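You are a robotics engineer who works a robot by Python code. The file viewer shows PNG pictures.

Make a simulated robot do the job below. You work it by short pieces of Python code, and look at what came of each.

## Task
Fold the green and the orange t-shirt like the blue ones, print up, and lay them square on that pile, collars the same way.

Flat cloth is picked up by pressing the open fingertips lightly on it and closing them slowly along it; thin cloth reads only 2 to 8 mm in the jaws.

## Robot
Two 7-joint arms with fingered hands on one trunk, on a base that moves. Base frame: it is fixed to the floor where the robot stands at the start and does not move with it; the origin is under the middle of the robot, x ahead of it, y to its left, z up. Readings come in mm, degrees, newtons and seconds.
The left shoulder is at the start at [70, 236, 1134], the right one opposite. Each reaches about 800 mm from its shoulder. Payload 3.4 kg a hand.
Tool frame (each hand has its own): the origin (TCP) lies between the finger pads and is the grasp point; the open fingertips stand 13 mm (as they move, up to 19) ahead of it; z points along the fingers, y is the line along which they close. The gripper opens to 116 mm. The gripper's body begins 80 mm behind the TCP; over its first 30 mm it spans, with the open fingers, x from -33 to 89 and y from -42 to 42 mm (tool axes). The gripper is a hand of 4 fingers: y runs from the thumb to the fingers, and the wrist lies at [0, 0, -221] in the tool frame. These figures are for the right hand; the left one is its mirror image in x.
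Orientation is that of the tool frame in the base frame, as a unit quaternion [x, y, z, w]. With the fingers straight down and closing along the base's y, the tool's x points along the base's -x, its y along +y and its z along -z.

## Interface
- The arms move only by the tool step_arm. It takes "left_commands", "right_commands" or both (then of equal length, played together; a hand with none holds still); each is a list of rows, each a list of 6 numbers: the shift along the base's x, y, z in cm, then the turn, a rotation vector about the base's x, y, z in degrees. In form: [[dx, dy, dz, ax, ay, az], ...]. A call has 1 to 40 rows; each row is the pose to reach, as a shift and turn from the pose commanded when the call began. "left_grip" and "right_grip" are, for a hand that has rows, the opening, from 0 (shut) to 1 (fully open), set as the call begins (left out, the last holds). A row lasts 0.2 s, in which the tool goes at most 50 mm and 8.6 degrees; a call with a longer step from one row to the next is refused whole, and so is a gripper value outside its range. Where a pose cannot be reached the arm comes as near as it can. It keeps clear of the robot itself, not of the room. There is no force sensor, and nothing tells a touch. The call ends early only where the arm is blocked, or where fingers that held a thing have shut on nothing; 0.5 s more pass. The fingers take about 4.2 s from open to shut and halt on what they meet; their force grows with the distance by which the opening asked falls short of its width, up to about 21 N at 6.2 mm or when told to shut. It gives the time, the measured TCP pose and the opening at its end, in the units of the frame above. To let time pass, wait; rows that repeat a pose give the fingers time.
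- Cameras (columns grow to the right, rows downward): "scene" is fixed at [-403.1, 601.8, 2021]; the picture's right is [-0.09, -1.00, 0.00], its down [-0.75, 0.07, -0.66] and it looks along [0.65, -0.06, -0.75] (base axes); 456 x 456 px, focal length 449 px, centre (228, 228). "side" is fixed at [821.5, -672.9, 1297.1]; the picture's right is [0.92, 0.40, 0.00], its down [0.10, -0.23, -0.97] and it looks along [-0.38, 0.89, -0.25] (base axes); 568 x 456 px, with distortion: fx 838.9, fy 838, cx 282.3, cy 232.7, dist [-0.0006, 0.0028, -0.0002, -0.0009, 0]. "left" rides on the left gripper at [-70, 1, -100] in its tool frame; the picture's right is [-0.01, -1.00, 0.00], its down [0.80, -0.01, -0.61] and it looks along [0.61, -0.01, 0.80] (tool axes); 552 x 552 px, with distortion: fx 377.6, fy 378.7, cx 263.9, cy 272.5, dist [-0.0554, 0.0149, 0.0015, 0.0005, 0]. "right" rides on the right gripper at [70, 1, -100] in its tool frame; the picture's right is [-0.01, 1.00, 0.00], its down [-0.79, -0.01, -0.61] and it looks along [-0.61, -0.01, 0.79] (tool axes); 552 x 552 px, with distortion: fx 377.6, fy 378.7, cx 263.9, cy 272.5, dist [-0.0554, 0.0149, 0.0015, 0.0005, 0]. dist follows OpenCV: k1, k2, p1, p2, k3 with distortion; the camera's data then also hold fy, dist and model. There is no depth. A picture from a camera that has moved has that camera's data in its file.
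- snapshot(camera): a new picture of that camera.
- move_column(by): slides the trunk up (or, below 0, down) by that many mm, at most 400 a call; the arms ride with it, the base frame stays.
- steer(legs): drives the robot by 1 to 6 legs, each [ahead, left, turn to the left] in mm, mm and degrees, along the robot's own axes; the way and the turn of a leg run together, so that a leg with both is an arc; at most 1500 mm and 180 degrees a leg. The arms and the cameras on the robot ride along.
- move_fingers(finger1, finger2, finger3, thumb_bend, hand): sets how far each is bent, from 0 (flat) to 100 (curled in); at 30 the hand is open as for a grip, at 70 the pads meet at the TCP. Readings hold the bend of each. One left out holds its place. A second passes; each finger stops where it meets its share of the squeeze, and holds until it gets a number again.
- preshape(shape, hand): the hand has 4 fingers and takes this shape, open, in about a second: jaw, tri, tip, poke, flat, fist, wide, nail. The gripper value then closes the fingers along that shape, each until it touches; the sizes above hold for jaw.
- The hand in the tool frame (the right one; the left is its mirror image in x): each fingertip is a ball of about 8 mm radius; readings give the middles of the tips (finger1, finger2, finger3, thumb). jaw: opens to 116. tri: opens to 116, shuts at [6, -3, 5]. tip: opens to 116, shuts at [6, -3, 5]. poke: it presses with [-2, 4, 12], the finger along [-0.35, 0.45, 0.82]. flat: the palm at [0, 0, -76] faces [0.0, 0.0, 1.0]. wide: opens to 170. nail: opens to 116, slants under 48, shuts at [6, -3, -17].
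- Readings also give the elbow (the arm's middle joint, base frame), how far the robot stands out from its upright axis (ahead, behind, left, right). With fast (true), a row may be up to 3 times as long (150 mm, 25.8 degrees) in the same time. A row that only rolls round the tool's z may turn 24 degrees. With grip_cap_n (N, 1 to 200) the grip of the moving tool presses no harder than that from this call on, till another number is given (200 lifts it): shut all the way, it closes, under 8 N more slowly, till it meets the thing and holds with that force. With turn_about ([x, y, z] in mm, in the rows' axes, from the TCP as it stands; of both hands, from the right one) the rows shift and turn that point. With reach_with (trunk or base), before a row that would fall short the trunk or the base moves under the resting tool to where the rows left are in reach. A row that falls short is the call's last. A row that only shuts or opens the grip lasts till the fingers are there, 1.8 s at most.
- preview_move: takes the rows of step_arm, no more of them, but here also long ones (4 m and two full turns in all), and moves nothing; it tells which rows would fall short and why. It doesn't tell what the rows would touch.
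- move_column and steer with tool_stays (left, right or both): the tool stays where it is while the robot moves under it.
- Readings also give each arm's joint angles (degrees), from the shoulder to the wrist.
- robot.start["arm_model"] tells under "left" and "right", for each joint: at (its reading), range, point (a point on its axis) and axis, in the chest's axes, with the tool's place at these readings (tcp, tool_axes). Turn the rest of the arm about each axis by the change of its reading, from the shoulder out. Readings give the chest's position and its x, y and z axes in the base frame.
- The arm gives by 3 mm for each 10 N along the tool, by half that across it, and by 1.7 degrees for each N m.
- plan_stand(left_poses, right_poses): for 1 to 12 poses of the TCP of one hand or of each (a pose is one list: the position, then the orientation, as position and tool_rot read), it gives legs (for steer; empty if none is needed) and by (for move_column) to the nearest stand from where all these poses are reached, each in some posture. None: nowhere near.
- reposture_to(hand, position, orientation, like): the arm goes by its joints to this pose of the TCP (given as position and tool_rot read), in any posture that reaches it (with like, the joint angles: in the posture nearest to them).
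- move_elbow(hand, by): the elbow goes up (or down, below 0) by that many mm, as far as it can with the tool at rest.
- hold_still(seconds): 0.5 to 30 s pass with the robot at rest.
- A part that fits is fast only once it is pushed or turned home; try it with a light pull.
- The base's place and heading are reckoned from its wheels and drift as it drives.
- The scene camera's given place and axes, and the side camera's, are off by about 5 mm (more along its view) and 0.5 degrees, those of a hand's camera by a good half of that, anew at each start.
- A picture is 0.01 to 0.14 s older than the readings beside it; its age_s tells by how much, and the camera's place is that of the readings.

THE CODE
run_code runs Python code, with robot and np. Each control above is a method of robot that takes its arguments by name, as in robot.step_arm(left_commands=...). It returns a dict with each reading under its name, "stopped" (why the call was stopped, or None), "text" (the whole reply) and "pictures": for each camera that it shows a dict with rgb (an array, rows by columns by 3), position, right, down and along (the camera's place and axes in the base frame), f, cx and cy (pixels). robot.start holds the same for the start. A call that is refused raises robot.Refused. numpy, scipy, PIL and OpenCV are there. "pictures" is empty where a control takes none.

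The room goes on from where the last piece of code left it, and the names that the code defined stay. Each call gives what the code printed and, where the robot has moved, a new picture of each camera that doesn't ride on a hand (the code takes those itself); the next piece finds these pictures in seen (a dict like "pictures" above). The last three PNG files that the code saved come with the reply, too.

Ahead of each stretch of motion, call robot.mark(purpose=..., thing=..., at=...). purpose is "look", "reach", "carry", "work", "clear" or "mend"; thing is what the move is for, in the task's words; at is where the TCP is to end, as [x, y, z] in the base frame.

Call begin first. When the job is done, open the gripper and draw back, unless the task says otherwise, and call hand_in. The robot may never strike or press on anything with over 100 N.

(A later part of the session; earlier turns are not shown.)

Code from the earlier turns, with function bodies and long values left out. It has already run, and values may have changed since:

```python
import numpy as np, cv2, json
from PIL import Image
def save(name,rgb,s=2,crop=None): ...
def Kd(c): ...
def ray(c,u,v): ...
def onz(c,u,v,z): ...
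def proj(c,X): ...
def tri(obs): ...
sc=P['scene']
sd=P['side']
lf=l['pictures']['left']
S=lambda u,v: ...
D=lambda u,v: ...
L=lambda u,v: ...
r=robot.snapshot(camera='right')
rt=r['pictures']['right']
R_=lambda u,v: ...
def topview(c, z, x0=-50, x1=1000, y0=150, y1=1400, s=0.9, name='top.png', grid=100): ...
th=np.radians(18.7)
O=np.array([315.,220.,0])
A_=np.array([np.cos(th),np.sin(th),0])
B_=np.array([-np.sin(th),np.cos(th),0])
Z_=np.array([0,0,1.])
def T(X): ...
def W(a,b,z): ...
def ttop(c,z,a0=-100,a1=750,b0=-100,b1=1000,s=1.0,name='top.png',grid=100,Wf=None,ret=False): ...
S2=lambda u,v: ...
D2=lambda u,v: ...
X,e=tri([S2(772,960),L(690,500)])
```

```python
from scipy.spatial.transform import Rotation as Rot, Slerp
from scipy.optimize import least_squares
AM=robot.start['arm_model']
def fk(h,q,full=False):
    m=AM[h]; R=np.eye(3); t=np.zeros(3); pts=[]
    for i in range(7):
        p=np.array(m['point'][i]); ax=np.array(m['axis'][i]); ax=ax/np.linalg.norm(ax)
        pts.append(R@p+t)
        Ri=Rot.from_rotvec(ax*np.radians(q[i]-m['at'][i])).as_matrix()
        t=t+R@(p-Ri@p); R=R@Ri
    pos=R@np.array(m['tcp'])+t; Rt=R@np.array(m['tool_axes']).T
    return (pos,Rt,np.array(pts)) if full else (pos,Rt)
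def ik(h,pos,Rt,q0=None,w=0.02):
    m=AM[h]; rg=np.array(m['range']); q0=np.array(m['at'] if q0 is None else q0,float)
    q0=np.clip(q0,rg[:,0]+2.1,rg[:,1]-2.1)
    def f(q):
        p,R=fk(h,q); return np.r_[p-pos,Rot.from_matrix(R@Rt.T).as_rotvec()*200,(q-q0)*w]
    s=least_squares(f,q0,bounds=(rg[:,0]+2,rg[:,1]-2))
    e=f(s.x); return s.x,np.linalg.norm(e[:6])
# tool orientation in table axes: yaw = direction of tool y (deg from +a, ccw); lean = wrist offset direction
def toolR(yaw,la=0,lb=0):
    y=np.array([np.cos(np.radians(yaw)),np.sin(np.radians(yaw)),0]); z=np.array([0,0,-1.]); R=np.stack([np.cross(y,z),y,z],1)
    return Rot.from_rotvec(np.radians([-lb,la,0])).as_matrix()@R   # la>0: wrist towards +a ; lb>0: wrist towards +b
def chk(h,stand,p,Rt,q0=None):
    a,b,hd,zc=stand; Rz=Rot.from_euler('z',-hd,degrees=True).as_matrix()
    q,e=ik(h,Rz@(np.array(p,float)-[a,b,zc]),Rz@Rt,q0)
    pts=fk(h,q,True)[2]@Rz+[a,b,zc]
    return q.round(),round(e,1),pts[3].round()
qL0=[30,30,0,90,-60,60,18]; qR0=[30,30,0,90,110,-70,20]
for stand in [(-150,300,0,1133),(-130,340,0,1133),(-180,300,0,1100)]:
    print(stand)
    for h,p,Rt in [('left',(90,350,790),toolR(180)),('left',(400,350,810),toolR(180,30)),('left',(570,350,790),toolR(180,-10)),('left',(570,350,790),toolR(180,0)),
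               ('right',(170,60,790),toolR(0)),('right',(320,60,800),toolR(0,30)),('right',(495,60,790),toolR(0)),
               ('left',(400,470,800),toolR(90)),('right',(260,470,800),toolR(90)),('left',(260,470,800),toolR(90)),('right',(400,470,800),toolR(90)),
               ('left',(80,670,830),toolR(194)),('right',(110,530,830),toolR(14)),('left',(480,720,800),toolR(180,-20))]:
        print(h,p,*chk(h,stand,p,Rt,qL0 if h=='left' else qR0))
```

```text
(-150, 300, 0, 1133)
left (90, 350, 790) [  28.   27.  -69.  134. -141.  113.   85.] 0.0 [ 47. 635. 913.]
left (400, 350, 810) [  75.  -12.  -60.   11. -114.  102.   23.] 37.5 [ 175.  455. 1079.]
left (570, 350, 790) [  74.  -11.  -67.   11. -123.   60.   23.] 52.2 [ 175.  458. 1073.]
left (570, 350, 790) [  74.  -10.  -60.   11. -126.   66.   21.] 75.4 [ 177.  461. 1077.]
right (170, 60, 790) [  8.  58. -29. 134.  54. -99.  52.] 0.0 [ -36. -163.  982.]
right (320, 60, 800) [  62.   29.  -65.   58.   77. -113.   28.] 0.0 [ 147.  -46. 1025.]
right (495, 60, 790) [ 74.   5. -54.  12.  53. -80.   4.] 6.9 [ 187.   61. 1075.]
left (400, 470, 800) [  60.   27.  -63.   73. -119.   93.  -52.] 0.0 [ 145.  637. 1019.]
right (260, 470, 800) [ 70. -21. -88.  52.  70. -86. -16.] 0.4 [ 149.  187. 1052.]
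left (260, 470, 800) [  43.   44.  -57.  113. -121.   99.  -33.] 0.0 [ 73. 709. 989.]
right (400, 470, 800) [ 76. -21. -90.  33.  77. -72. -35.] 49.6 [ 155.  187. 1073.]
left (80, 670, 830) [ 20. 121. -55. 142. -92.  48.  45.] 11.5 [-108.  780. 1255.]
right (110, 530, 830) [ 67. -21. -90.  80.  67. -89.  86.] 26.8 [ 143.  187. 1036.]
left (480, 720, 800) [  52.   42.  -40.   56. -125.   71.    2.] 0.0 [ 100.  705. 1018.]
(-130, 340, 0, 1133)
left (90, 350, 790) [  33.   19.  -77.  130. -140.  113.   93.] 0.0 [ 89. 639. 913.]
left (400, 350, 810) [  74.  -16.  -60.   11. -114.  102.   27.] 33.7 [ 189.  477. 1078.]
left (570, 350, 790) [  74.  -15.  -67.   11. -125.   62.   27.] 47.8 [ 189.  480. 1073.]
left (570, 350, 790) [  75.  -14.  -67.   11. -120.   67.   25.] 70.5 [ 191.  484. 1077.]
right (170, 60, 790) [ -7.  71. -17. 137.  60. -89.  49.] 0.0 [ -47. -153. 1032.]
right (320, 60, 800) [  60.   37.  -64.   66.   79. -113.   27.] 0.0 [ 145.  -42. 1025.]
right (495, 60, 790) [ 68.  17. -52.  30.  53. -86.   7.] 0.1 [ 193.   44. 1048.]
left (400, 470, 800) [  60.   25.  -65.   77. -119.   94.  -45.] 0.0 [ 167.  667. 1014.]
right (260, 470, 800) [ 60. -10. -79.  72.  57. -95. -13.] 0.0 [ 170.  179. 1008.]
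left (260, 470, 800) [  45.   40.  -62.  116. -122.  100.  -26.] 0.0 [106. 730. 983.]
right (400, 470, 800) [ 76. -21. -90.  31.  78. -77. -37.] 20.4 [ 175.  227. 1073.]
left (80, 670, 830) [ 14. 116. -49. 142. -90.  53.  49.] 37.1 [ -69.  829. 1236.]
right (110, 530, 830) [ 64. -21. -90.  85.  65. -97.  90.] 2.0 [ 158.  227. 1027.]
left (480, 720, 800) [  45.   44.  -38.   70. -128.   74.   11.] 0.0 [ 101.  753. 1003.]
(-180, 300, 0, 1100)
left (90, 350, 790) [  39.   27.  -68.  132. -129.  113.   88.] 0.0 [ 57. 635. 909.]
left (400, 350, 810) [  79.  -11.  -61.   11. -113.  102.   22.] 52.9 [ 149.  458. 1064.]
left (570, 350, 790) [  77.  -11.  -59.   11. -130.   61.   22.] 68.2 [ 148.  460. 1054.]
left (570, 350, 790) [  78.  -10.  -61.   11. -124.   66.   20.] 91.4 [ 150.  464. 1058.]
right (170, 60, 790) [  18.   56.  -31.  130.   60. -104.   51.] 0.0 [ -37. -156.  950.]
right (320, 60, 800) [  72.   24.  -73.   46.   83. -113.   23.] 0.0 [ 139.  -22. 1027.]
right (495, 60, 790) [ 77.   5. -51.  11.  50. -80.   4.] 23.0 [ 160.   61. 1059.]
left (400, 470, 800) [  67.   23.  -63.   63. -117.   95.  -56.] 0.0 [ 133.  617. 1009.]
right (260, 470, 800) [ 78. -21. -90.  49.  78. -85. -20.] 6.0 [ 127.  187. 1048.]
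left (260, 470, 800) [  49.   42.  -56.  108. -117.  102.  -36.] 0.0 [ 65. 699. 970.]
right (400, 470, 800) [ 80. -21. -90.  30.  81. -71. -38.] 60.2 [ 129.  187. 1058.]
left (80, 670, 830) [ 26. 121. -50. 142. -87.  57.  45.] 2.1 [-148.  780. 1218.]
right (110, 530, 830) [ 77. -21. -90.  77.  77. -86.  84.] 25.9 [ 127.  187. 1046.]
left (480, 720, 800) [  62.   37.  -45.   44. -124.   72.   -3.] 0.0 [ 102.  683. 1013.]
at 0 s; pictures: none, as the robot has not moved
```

```python
save('a.png',np.clip((lf['rgb']/255.)**0.6*255,0,255),4,(90,180,470,480))
save('b.png',np.clip((sc['rgb']/255.)**0.6*255,0,255),5,(290,270,456,456))
for z in (180,220,260):
    print(z,[onz(*L(u,v),z).round() for u,v in [(675,500),(740,558),(757,468),(808,478),(890,478),(1045,340)]])
    print('   ',[onz(*S2(u,v),z).round() for u,v in [(997,968),(1015,965),(812,990),(957,976)]])
for z in (300,350,400,450):
    print('bin',z,[T(onz(*L(u,v),z)) for u,v in [(298,572),(285,615),(240,640)]],[T(onz(*D2(u,v),z)) for u,v in [(217,860),(315,809),(315,893),(408,850)]])
```

```text
180 [array([-152.,  202.,  180.]), array([-260.,   85.,  180.]), array([-95.,  90., 180.]), array([-111.,   11.,  180.]), array([-109., -111.,  180.]), array([ 107., -257.,  180.])]
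    [array([ 188., -213.,  180.]), array([ 190., -245.,  180.]), array([180., 108., 180.]), array([ 181., -141.,  180.])]
220 [array([-125.,  211.,  220.]), array([-229.,  100.,  220.]), array([-70., 104., 220.]), array([-86.,  29., 220.]), array([-84., -88., 220.]), array([ 123., -227.,  220.])]
    [array([ 175., -195.,  220.]), array([ 177., -227.,  220.]), array([167., 118., 220.]), array([ 168., -125.,  220.])]
260 [array([-98., 221., 260.]), array([-197.,  114.,  260.]), array([-46., 118., 260.]), array([-60.,  47., 260.]), array([-59., -65., 260.]), array([ 139., -198.,  260.])]
    [array([ 162., -178.,  260.]), array([ 165., -208.,  260.]), array([155., 129., 260.]), array([ 156., -109.,  260.])]
bin 300 [array([-316.7,  657.6,  300. ]), array([-383.1,  715.7,  300. ]), array([-407.1,  806.7,  300. ])] [array([-388.4,  830.5,  300. ]), array([-299.4,  977.7,  300. ]), array([-249.5,  760. ,  300. ]), array([-158. ,  875.3,  300. ])]
bin 350 [array([-283.9,  625.9,  350. ]), array([-346.2,  680.4,  350. ]), array([-368.6,  765.8,  350. ])] [array([-359.2,  738.3,  350. ]), array([-274.6,  878.1,  350. ]), array([-227.3,  671.3,  350. ]), array([-140.3,  780.8,  350. ])]
bin 400 [array([-251. ,  594.2,  400. ]), array([-309.2,  645.2,  400. ]), array([-330.2,  725. ,  400. ])] [array([-330.1,  646.1,  400. ]), array([-249.9,  778.5,  400. ]), array([-205.1,  582.7,  400. ]), array([-122.7,  686.4,  400. ])]
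bin 450 [array([-218.2,  562.5,  450. ]), array([-272.3,  609.9,  450. ]), array([-291.8,  684.1,  450. ])] [array([-300.9,  553.9,  450. ]), array([-225.2,  678.9,  450. ]), array([-182.9,  494. ,  450. ]), array([-105.1,  591.9,  450. ])]
at 0 s; pictures: a.png, b.png
```

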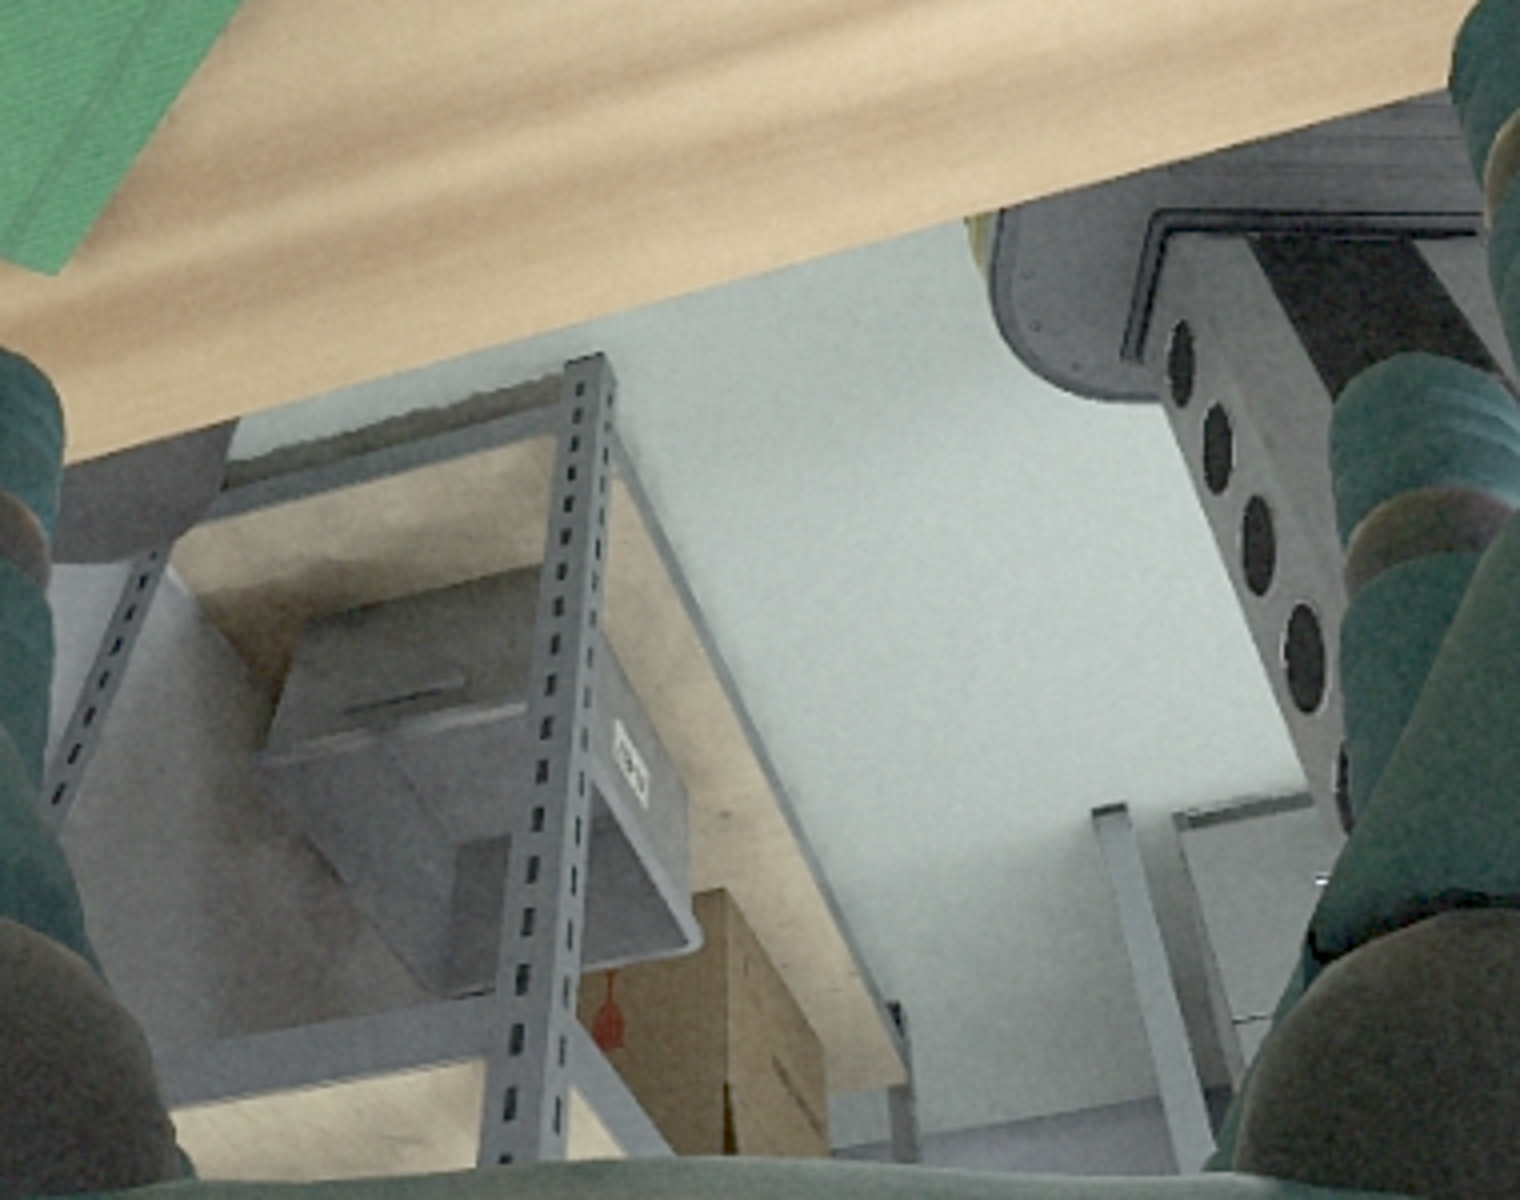

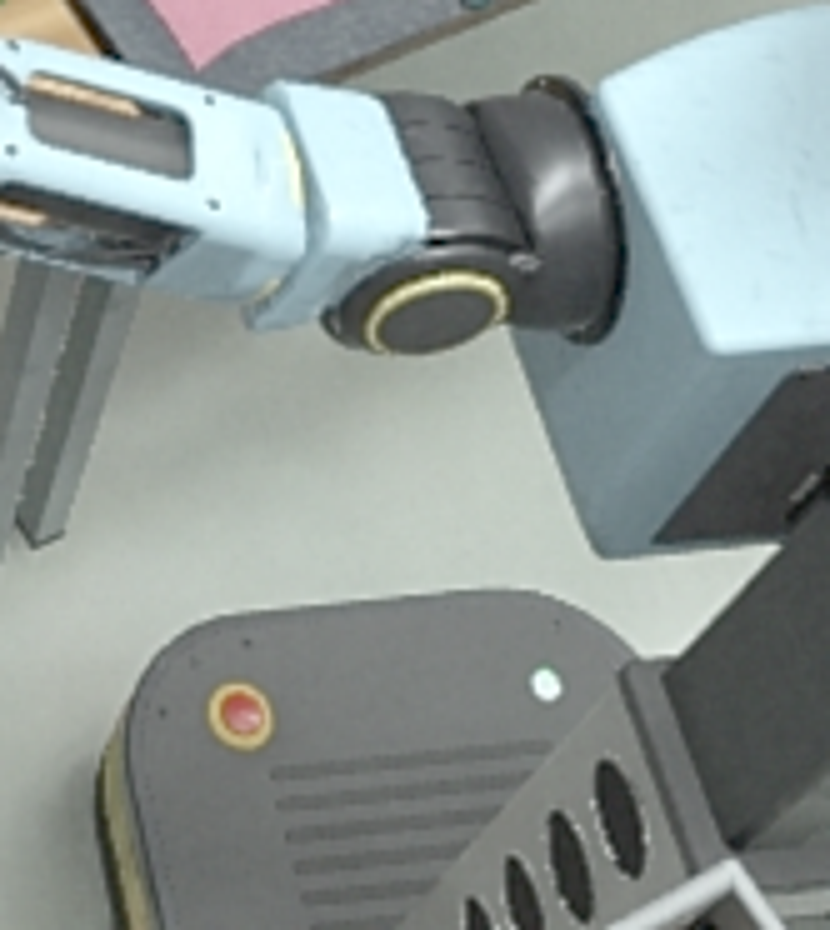

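```python
L4=lambda u,v:(lf,90+(u+.5)/4-.5,180+(v+.5)/4-.5)
print('rack foot',T(onz(*L4(600,355),0)),T(onz(*L4(568,362),0)),'far foot',T(onz(*L4(895,1003),0)),'other',T(onz(*L4(1110,808),0)))
X,e=tri([L4(110,660),D2(110,700)]);print(T(X),e)
print('now',T([1.4,3.3,0]))
for stand in [(-170,320,0,1133),(-170,320,0,1080),(-150,320,-5,1080)]:
    print(stand)
    for h,p,Rt in [('left',(90,345,790),toolR(180)),('left',(90,345,790),toolR(210)),('left',(392,345,805),toolR(180,0)),('left',(392,345,805),toolR(150,0)),('left',(392,345,805),toolR(180,15)),
               ('right',(170,65,790),toolR(0)),('right',(315,65,800),toolR(0,20))]:
        print(h,p,*chk(h,stand,p,Rt,qL0 if h=='left' else qR0))
for stand in [(-30,320,0,1133),(-30,320,0,1080)]:
    print(stand)
    for h,p,Rt in [('left',(570,345,790),toolR(180)),('left',(268,345,805),toolR(180,-20)),
               ('right',(490,65,790),toolR(0)),('right',(345,65,800),toolR(0,-20)),
               ('left',(400,60,790),toolR(90)),('left',(260,60,790),toolR(90)),('right',(400,60,790),toolR(90)),('right',(260,60,790),toolR(90)),
               ('left',(400,460,790),toolR(90)),('left',(260,460,790),toolR(90)),('right',(400,460,790),toolR(90)),('right',(260,460,790),toolR(90))]:
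        print(h,p,*chk(h,stand,p,Rt,qL0 if h=='left' else qR0))
```

```text
rack foot [-545.3  488.     0. ] [-543.6  518.8    0. ] far foot [-1713.    491.4     0. ] other [-1369.7   144.1     0. ]
[-418.9  735.3  501.6] [array([ 5.7, 27.5]), array([24.3, 19.8])]
now [-366.5 -104.7    0. ]
(-170, 320, 0, 1133)
left (90, 345, 790) [  31.   21.  -69.  127. -140.  113.   84.] 0.0 [ 43. 630. 913.]
left (90, 345, 790) [  31.   21.  -69.  127. -140.  113.  114.] 0.0 [ 43. 630. 913.]
left (392, 345, 805) [  65.    1.  -63.   50. -125.   92.   42.] 0.0 [ 152.  533. 1031.]
left (392, 345, 805) [  66.    1.  -66.   50. -123.   91.   13.] 0.0 [ 154.  535. 1035.]
left (392, 345, 805) [  75.  -15.  -61.   11. -119.   93.   25.] 14.3 [ 150.  459. 1081.]
right (170, 65, 790) [ 10.  59. -29. 130.  56. -98.  48.] 0.0 [ -50. -144.  985.]
right (315, 65, 800) [  53.   31.  -49.   69.   62. -113.   27.] 0.0 [105. -40. 999.]
(-170, 320, 0, 1080)
left (90, 345, 790) [  47.   22.  -73.  131. -123.  113.   96.] 0.0 [ 96. 631. 907.]
left (90, 345, 790) [  47.   22.  -73.  131. -123.  113.  126.] 0.0 [ 96. 631. 907.]
left (392, 345, 805) [  70.    2.  -62.   54. -122.   98.   45.] 0.0 [159. 540. 998.]
left (392, 345, 805) [  71.    3.  -65.   54. -120.   97.   15.] 0.0 [ 161.  542. 1002.]
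left (392, 345, 805) [  80.  -15.  -60.   12. -117.   99.   26.] 9.1 [ 153.  458. 1052.]
right (170, 65, 790) [  16.   61.  -26.  134.   65. -104.   51.] 0.0 [ -37. -150.  948.]
right (315, 65, 800) [  64.   37.  -60.   73.   77. -113.   32.] 0.0 [114. -61. 989.]
(-150, 320, -5, 1080)
left (90, 345, 790) [  46.   26.  -74.  138. -123.  113.  104.] 0.0 [135. 628. 907.]
left (90, 345, 790) [  46.   26.  -74.  138. -123.  113.  134.] 0.0 [135. 628. 907.]
left (392, 345, 805) [  63.   14.  -58.   72. -123.  103.   52.] 0.0 [190. 567. 973.]
left (392, 345, 805) [  65.   15.  -61.   72. -120.  102.   23.] 0.0 [192. 571. 979.]
left (392, 345, 805) [  71.    4.  -59.   46. -114.  107.   42.] 0.0 [ 200.  521. 1004.]
right (170, 65, 790) [  22.   55.  -32.  133.   62. -108.   50.] 0.0 [ -36. -144.  931.]
right (315, 65, 800) [  65.   31.  -63.   73.   77. -113.   33.] 0.0 [115. -63. 989.]
(-30, 320, 0, 1133)
left (570, 345, 790) [  74.  -15.  -63.   12. -123.   80.   26.] 3.5 [ 288.  457. 1075.]
left (268, 345, 805) [  31.   22.  -75.  132. -162.  112.   83.] 0.0 [181. 633. 912.]
right (490, 65, 790) [ 44.  36. -44.  84.  53. -99.  29.] 0.0 [215. -64. 982.]
right (345, 65, 800) [ -6.  58. -17. 138.  37. -86.  47.] 0.0 [  50. -144.  977.]
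left (400, 60, 790) [  70.  -21.  -90.   54. -111.   72.  -14.] 60.9 [ 268.  430. 1049.]
left (260, 60, 790) [  61.  -21.  -90.   73. -120.   83.    3.] 43.7 [ 251.  430. 1013.]
right (400, 60, 790) [ 34.  53. -45. 109.  60. -96. -48.] 0.0 [ 157. -123.  994.]
right (260, 60, 790) [  6.  74. -32. 140.  60. -86. -34.] 0.0 [  71. -177. 1046.]
left (400, 460, 790) [  47.   38.  -61.  106. -122.   98.  -32.] 0.0 [217. 702. 987.]
left (260, 460, 790) [  32.   49.  -61.  136. -128.  101.  -16.] 0.0 [155. 743. 972.]
right (400, 460, 790) [ 62. -16. -77.  56.  56. -91. -22.] 0.0 [ 266.  186. 1020.]
right (260, 460, 790) [ 56. -10. -86.  88.  56. -98.   4.] 0.0 [258. 156. 985.]
(-30, 320, 0, 1080)
left (570, 345, 790) [  76.  -10.  -63.   24. -122.   89.   31.] 0.1 [ 298.  482. 1031.]
left (268, 345, 805) [  54.   22.  -82.  136. -139.  113.  100.] 0.0 [255. 632. 931.]
right (490, 65, 790) [  49.   38.  -42.   87.   56. -105.   31.] 0.0 [224. -69. 946.]
right (345, 65, 800) [  2.  62. -15. 142.  47. -92.  50.] 0.4 [  69. -156.  946.]
left (400, 60, 790) [  78.  -21.  -90.   56. -103.   75.  -13.] 57.5 [ 277.  430. 1030.]
left (260, 60, 790) [  72.  -21.  -90.   76. -108.   83.    7.] 43.7 [ 271.  430. 1006.]
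right (400, 60, 790) [  39.   54.  -42.  112.   65. -103.  -46.] 0.0 [ 166. -127.  955.]
right (260, 60, 790) [ 16.  77. -31. 142.  72. -92. -33.] 6.9 [  82. -181. 1014.]
left (400, 460, 790) [  52.   38.  -59.  109. -116.  104.  -30.] 0.0 [228. 704. 951.]
left (260, 460, 790) [  38.   48.  -57.  140. -119.  108.  -12.] 0.0 [174. 742. 933.]
right (400, 460, 790) [ 67. -15. -74.  60.  60. -97. -19.] 0.0 [277. 182. 989.]
right (260, 460, 790) [  61.  -10.  -82.   92.   62. -103.    7.] 0.0 [271. 160. 958.]
at 0 s; pictures: none, as the robot has not moved
```

```python
views=[('scene',sc,0),('side',sd,0),('left',lf,0),('right',rt,0)]
ST={'r':robot.start}
def show(r):
    ST['r']=r
    print('stop:',r['stopped'],'t',r['clock'],'base',T([*r['robot x, y, heading'][:2],0])[:2],round(r['robot x, y, heading'][2]-18.7,1),'chest z',r['chest position'][2])
    for h in('left','right'):
        print(' ',h,T(r[h+'_position']),'gap',r[h+'_finger_gap'],'bend',r[h+'_bend'],'q',np.round(r[h+'_joint angles']).astype(int).tolist(),'elb',T(r[h+'_elbow']))
def snap(c):
    return robot.snapshot(camera=c)['pictures'][c]
robot.mark(purpose='reach',thing='green t-shirt',at=W(230,750,1010).tolist())
r=robot.steer(legs=[[27,364,18.8]]); show(r); print(r['text'])
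l1=snap('left');r1=snap('right'); R1=r
save('l.png',l1['rgb'],1.6);save('r.png',r1['rgb'],1.6)
```

```text
stop: None t 3.2 base [-285.7  240.7] -0.2 chest z 1133.5
  left [ 123.5  663.4 1011.3] gap 115.8 bend [30.0, 30.0, 30.0, 30.0] q [-5, 108, 11, 106, -71, 90, -72] elb [-174.6  734.8 1223. ]
  right [  -1.2  279.7 1027.4] gap 115.8 bend [30.0, 30.0, 30.0, 30.0] q [109, 11, -83, 114, 112, -92, 14] elb [  41.3  -21.4 1228. ]
clock: 3.2
left_position: [219.3, 888.0, 1011.3]
left_tool_rot: [-0.159, 0.987, 0.0, -0.001]
left_finger_gap: 115.8
left_shape: jaw
left_bend: [30.0, 30.0, 30.0, 30.0]
left_fingertips: [[-18.9, 66.0, 4.7], [19.3, 65.7, 5.3], [19.0, -66.2, 4.9], [-18.8, -66.4, 5.1]]
left_joint angles: [-5.1, 108.5, 11.1, 105.8, -70.8, 90.4, -71.5]
left_elbow: [-86.0, 860.0, 1223.0]
right_position: [224.2, 484.6, 1027.4]
right_tool_rot: [-0.159, 0.987, -0.001, -0.002]
right_finger_gap: 115.8
right_shape: jaw
right_bend: [30.0, 30.0, 30.0, 30.0]
right_fingertips: [[18.6, 65.7, 5.0], [-19.3, 66.0, 5.3], [-18.9, -66.9, 4.9], [18.9, -65.4, 5.3]]
right_joint angles: [109.4, 11.2, -82.9, 113.5, 111.8, -92.1, 13.9]
right_elbow: [361.0, 213.0, 1228.0]
trunk travel left (down, up): [-640.0, 300.0]
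robot x, y, heading: [-32.8, 356.4, 18.5]
stands out: [500.0, 260.0, 560.0, 320.0]
chest position: [-29.3, 359.6, 1133.5]
chest axes: [[0.9492, 0.3147, -0.0021], [-0.3147, 0.9492, -0.0012], [0.0017, 0.0018, 1.0]]
at 3 s; pictures: scene, side, l.png, r.png
```

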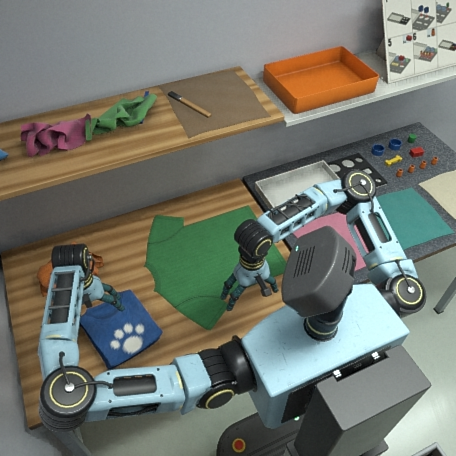

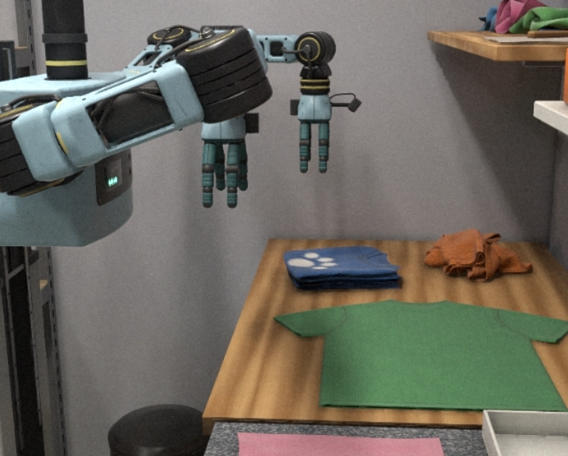

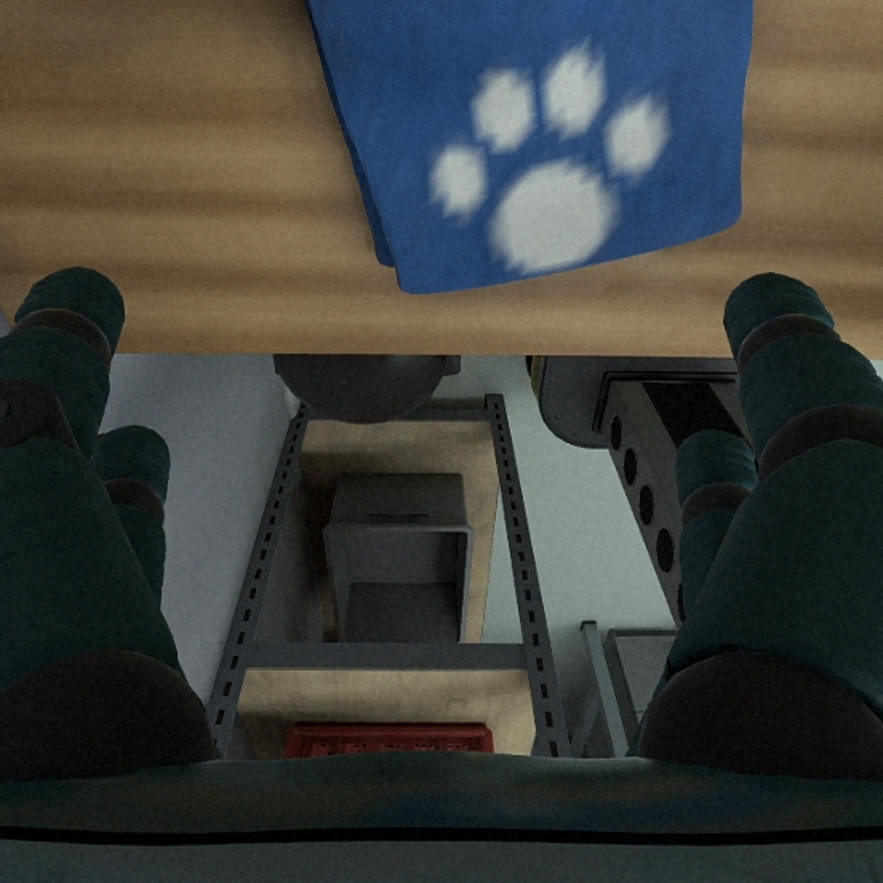

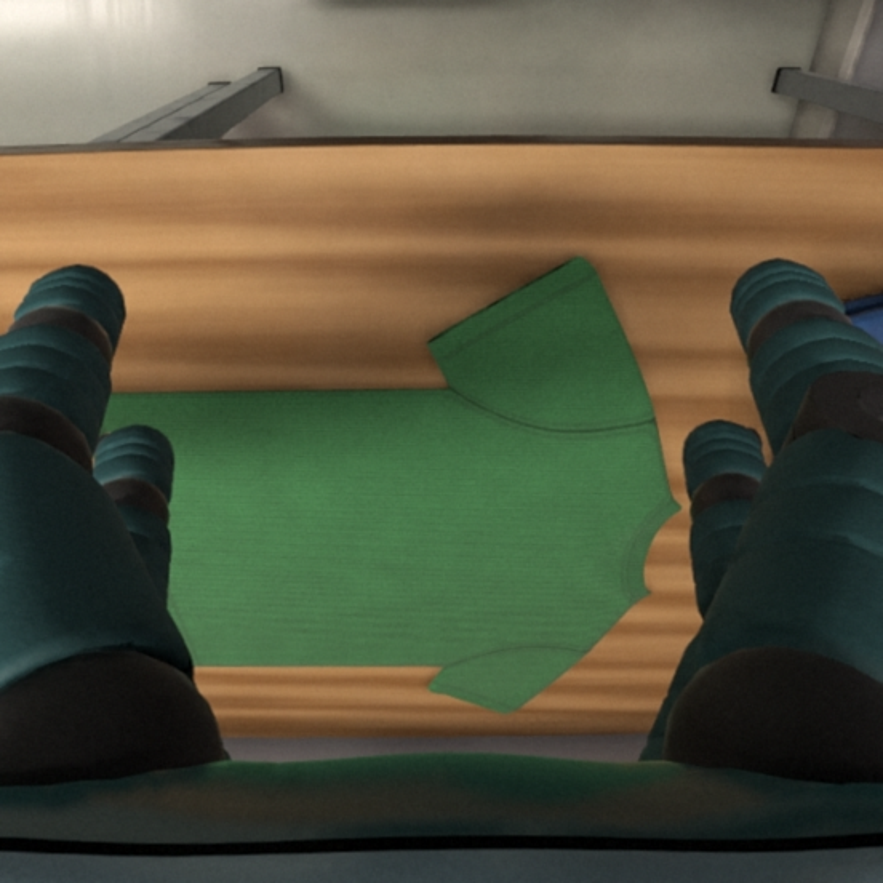

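```python
sc1=seen['scene'];sd1=seen['side']
r=robot.steer(legs=[[116,82,0.2]]); show(r); R2=r
l2=snap('left');r2=snap('right')
save('l.png',l2['rgb'],2);save('r.png',r2['rgb'],2); save('r1.png',r1['rgb'],2)
```

```text
stop: stopped in leg 1: the robot was blocked (the scanner: something stands in the base's way); the commanded pose is now the measured one t 9.0 base [-187.1  313.8] 0.1 chest z 1133.5
  left [ 220.   734.3 1011. ] gap 115.8 bend [30.0, 30.0, 30.0, 30.0] q [-5, 108, 11, 106, -71, 90, -72] elb [ -78.5  803.6 1223. ]
  right [  96.6  350.1 1027.3] gap 115.8 bend [30.0, 30.0, 30.0, 30.0] q [109, 11, -83, 113, 112, -92, 14] elb [ 140.9   48.4 1228. ]
at 9 s; pictures: scene, side, l.png, r.png, r1.png
```

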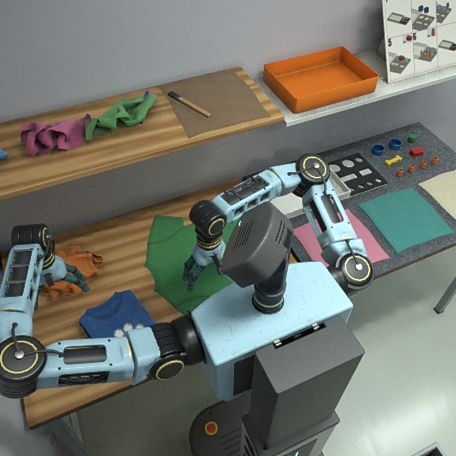

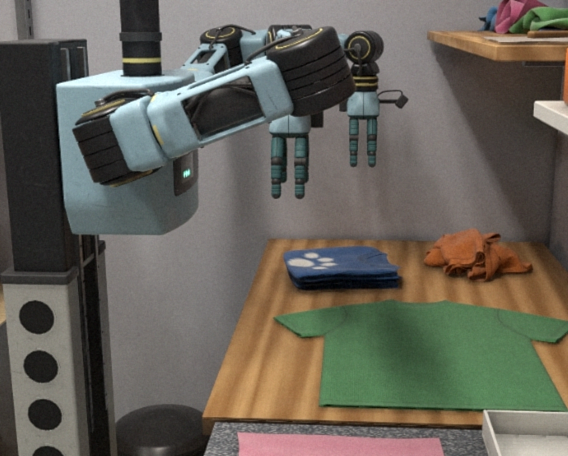

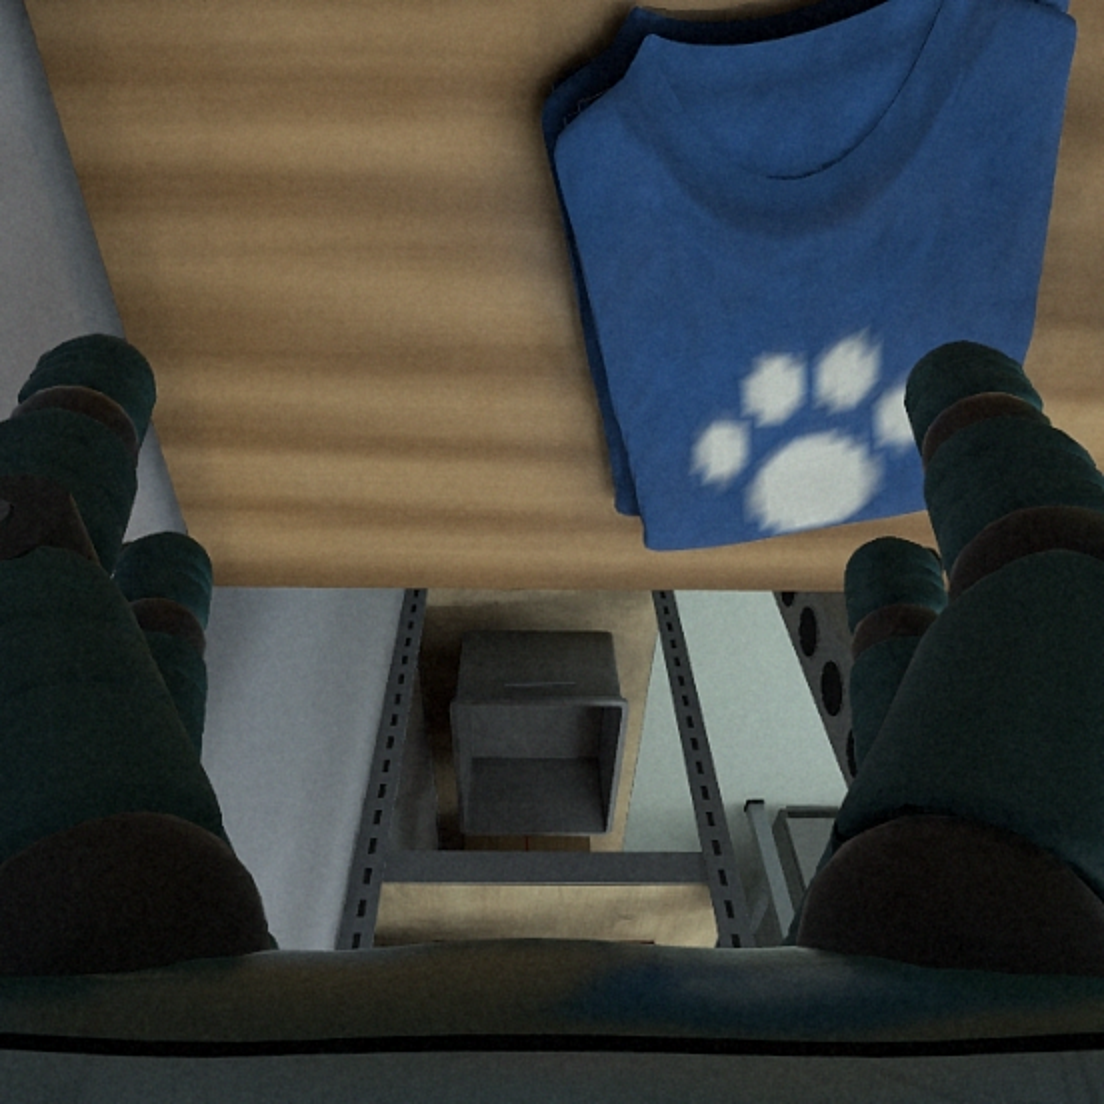

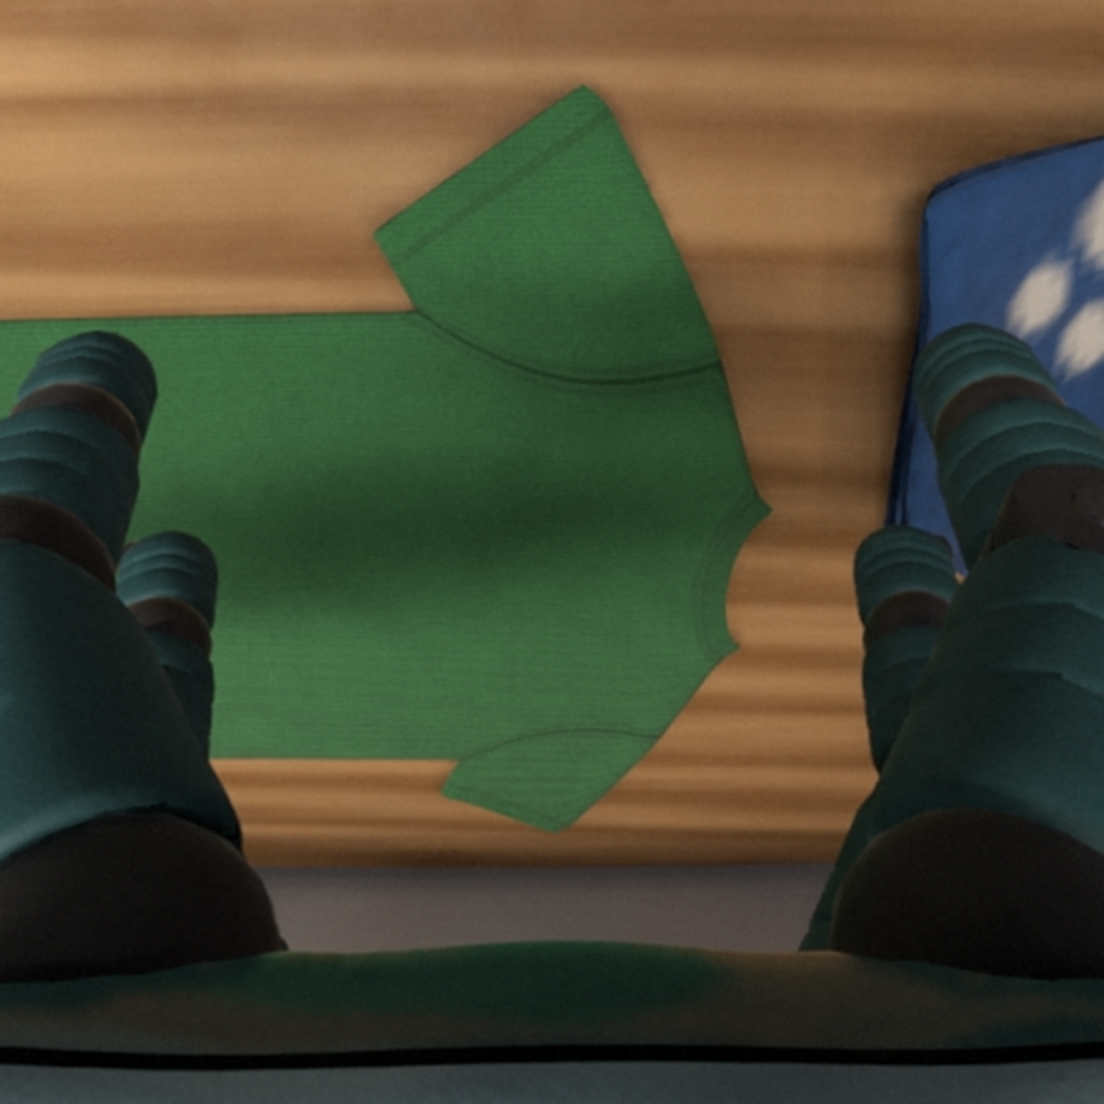

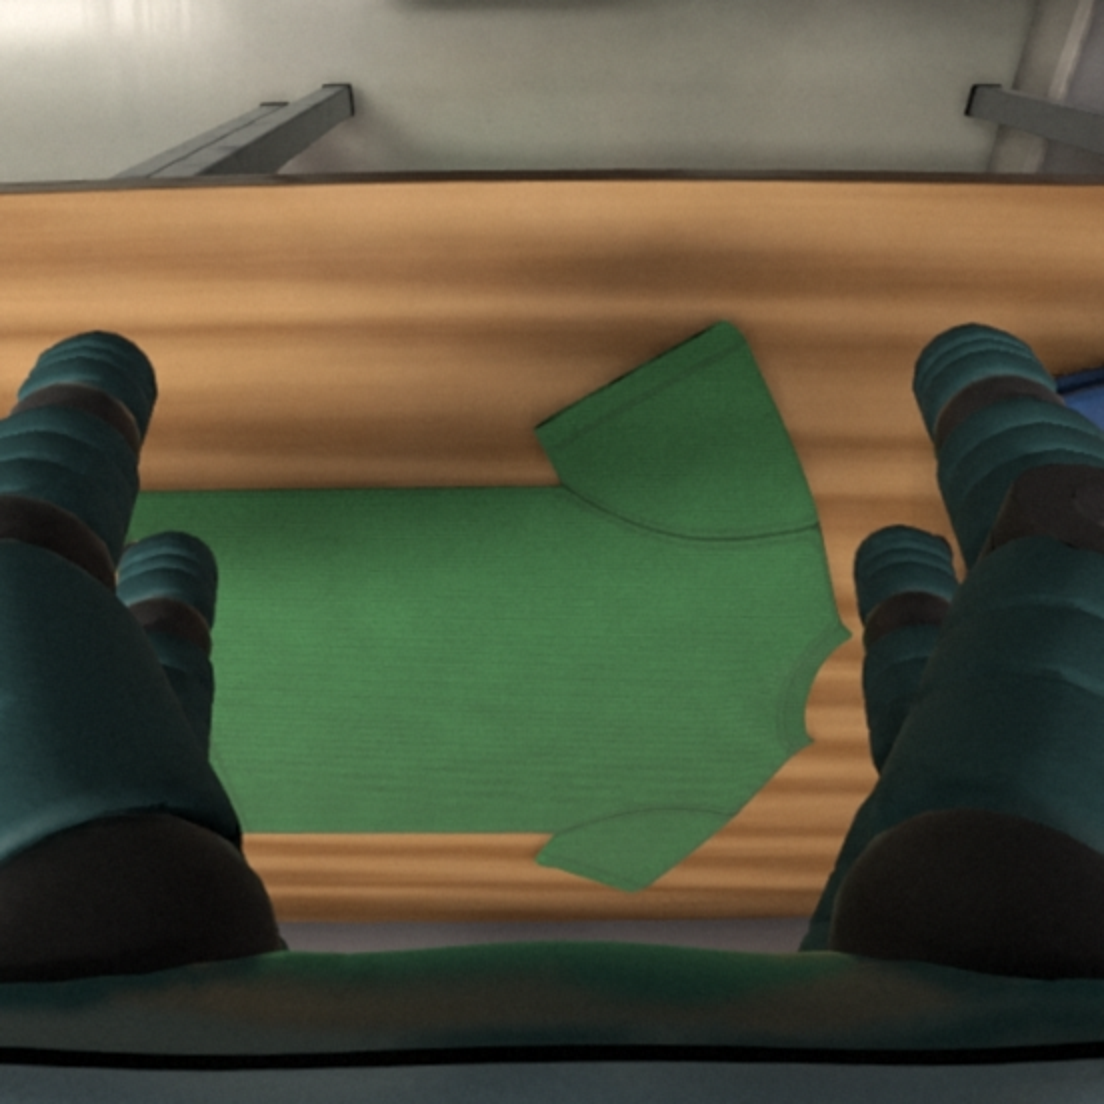

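```python
h2=lambda u,v:((u+.5)/2-.5,(v+.5)/2-.5)
h16=lambda u,v:((u+.5)/1.6-.5,(v+.5)/1.6-.5)
s3=lambda u,v:S(u,v)[1:]
d3=lambda u,v:D(u,v)[1:]
# name: (cam, mount, stop)
V={'sc':(sc,'sc',None),'sd':(sd,'sd',None),'l0':(lf,'l',0),'r0':(rt,'r',0),'l1':(l1,'l',1),'r1':(r1,'r',1),'l2':(l2,'l',2),'r2':(r2,'r',2)}
OBS={
 'hemN':({'sc':s3(873,359),'sd':d3(388,616),'l0':h2(853,68)},'c'),
 'slvT':({'sc':s3(631,540),'sd':d3(250,354),'l0':h2(208,497),'r1':h2(722,320),'r2':h2(585,85)},'c'),
 'slvB':({'sc':s3(686,463),'sd':d3(335,410),'l0':h2(307,347),'r1':h2(534,429),'r2':h2(373,236)},'c'),
 'pitN':({'sc':s3(663,444),'sd':d3(403,404),'l0':h2(244,286),'r1':h2(563,486),'r2':h2(414,311)},'c'),
 'shN':({'sc':s3(527,471),'sd':d3(457,319),'r1':h2(819,524),'r2':h2(721,362)},'c'),
 'nkN':({'sc':s3(467,424),'sd':d3(601,298),'r1':h2(852,635),'r2':h2(772,511)},'c'),
 'nkF':({'sc':s3(434,347),'sd':d3(768,302),'r1':h2(812,742),'r2':h2(740,647)},'c'),
 'shF':({'sc':s3(445,279),'sd':d3(922,326),'r1':h2(730,814),'r2':h2(661,737)},'c'),
 'pitF':({'sc':s3(551,228),'sd':d3(1026,421),'r1':h2(553,833),'r2':h2(457,760)},'c'),
 'slvBF':({'sc':s3(551,203),'sd':d3(1098,427),'r1':h2(534,861),'r2':h2(441,792)},'c'),
 'slvTF':({'sc':s3(467,195),'r1':h2(638,892),'r2':h2(559,832)},'c'),
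 'tc1':({'sd':d3(38,652),'l0':h2(945,395),'r0':h2(921,253)},'t'),
 'tc2':({'sc':s3(88,834),'sd':d3(238,117)},'t'),
 'paw0':({'sc':s3(398,583),'sd':d3(333,188),'l1':h16(553,216),'l2':h2(813,481)},None),
 'paw1':({'sc':s3(345,583),'sd':d3(365,166),'l1':h16(458,180),'l2':h2(720,452)},None),
 'paw2':({'sc':s3(357,551),'sd':d3(408,180),'l1':h16(504,108),'l2':h2(773,388),'r2':h2(1080,340)},None),
 'paw3':({'sc':s3(384,534),'sd':d3(415,193),'l1':h16(574,92),'l2':h2(847,372)},None),
 'paw4':({'sc':s3(419,536),'sd':d3(390,204),'l1':h16(637,136),'r2':h2(1038,298)},None),
 'pink':({'sd':d3(143,698),'r0':h2(828,395),'sc':s3(988,400),'l0':h2(1071,256)},None),
}
del OBS['paw2'][0]['r2']
def adj(c,m,d=None):
    R=np.array([c['right'],c['down'],c['along']]).T
    pos=np.array(c['position'])+R@m[:3]; R=R@Rot.from_rotvec(np.radians(m[3:6])).as_matrix()
    if d is not None:
        Rz=Rot.from_euler('z',d[2],degrees=True).as_matrix(); c0=W(-250,200,0)
        pos=Rz@(pos-c0)+c0+[d[0],d[1],0]; R=Rz@R
    o=dict(c); o.update(position=pos,right=R[:,0],down=R[:,1],along=R[:,2]); return o
names=list(OBS)
X0=np.array([tri([(V[k][0],*uv) for k,uv in OBS[n][0].items()])[0] for n in names])
def unpack(x):
    M={k:x[6*i:6*i+6] for i,k in enumerate(['sc','sd','l','r'])}
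    d0=x[24:27]; d1=x[27:30]; return M,{None:d0,0:d0,1:d1,2:np.zeros(3)},x[30],x[31:].reshape(-1,3)
def res(x,verbose=False):
    M,Dd,zt,X=unpack(x); out=[]
    C={k:adj(c,M[m],Dd[s]) for k,(c,m,s) in V.items()}
    for n,p in zip(names,X):
        for k,uv in OBS[n][0].items():
            e=proj(C[k],p)[0]-uv; out+=list(e/0.6)
            if verbose and np.abs(e).max()>1.2: print(n,k,e.round(1))
        if OBS[n][1]=='c': out.append((p[2]-zt-3)/1.)
        if OBS[n][1]=='t': out.append((p[2]-zt)/1.)
    for k in('sc','sd'): out+=list(M[k]/[4,4,7,.4,.4,.4])
    for k in('l','r'): out+=list(M[k]/[2,2,3,.25,.25,.25])
    out+=list((Dd[0]-Dd[1])/[8,8,.7])+list(Dd[1]/[4,4,.3])
    return np.array(out)
s=least_squares(res,np.r_[np.zeros(30),778,X0.ravel()],loss='soft_l1'); res(s.x,True)
M,Dd,zt,X=unpack(s.x)
cov=np.linalg.inv(s.jac.T@s.jac)
print({k:v.round(2) for k,v in M.items()},Dd,zt,np.sqrt(cov[30,30]))
for n,p in zip(names,X): print(n,T(p))
c=adj(r1,M['r'],Dd[1]); print('leg',[T(onz(c,*h2(u,v),0)) for u,v in[(350,84),(354,113),(326,84),(972,84),(966,115)]])
c=adj(l1,M['l'],Dd[1]); print('rack',T(onz(c,*h16(502,394),0)),'pedal',T(onz(c,*h16(460,372),30)),'bin',[T(onz(c,*h16(u,v),330)) for u,v in[(445,360),(275,358),(360,423)]],'base',[T(onz(c,*h16(u,v),z)) for u,v,z in[(527,360,100),(540,400,220)]])
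```

```text
slvT r1 [ 1.6 -0. ]
slvB sd [1.3 0.5]
nkN sc [-2.  -0.5]
nkN sd [-1.2 -0.1]
shF r1 [ 2.6 -0.1]
shF r2 [-1.3 -0.3]
{'sc': array([-0.39,  0.33, -1.92, -0.45,  0.43,  0.52]), 'sd': array([ 0.07, -0.03, -0.18,  0.09, -0.1 ,  0.53]), 'l': array([ 0.17,  0.36,  1.24,  0.04, -0.  ,  0.  ]), 'r': array([ 0.07,  0.66,  0.77,  0.  ,  0.19, -0.02])} {None: array([ 0.27313516,  1.38516521, -0.27950727]), 0: array([ 0.27313516,  1.38516521, -0.27950727]), 1: array([0.38903951, 0.29212199, 0.09712498]), 2: array([0., 0., 0.])} 778.2412715433808 2.424535816286555
hemN [153.4  34.8 781.9]
slvT [ 61.4 372.4 781.2]
slvB [118.3 281.9 782.3]
pitN [152.9 296.1 781.4]
shN [180.5 443.  780.7]
nkN [268.6 484.  780.6]
nkF [373.7 481.6 781.2]
shF [461.4 438.7 781.9]
pitF [490.2 293.8 779.7]
slvBF [525.7 278.9 782.4]
slvTF [582.3 370.5 781.3]
tc1 [-1.300e+00  7.000e-01  7.777e+02]
tc2 [  2.7 918.8 777.8]
paw0 [ 99.5 600.  813.8]
paw1 [116.9 647.2 817.1]
paw2 [146.9 627.9 813.4]
paw3 [153.8 597.4 812.8]
paw4 [136.4 566.4 814. ]
pink [ 53.5 -50.1 783.5]
leg [array([31.2, 48.1,  0. ]), array([65.2, 48.7,  0. ]), array([30.4, 16.8,  0. ]), array([ 35.2, 861.8,   0. ]), array([ 71.7, 865.4,   0. ])]
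rack [-541.3  486.     0. ] pedal [-467.3  583.1   30. ] bin [array([-263.8,  628.7,  330. ]), array([-260.8,  881.5,  330. ]), array([-379.9,  761.7,  330. ])] base [array([-396.9,  460.3,  100. ]), array([-408.5,  452.6,  220. ])]
at 9 s; pictures: none, as the robot has not moved
```

```python
CAL={'scene':(M['sc'],Dd[0]),'side':(M['sd'],Dd[0]),'left':(M['l'],None),'right':(M['r'],None)}
def cal(n,c): return adj(c,*CAL[n])
def cam(n): return cal(n,snap(n))
a=ttop(cal('left',l2),814,20,340,470,780,1.8,'p1.png',50)
a=ttop(cal('scene',sc),814,20,340,470,780,1.8,'p2.png',50)
a=ttop(adj(l1,M['l'],Dd[1]),814,20,340,470,780,1.8,'p3.png',50)
im=Image.new('RGB',(558*3,576))
for i,n in enumerate(['p1.png','p2.png','p3.png']): im.paste(Image.open(n),(558*i,0))
im.save('pile.png')
import os
for n in ['p1.png','p2.png','p3.png']: os.remove(n)
ttop(cal('scene',sc1),781,0,660,-20,780,1.3,'t1.png',50)
```

```text
at 9 s; pictures: pile.png, t1.png
```

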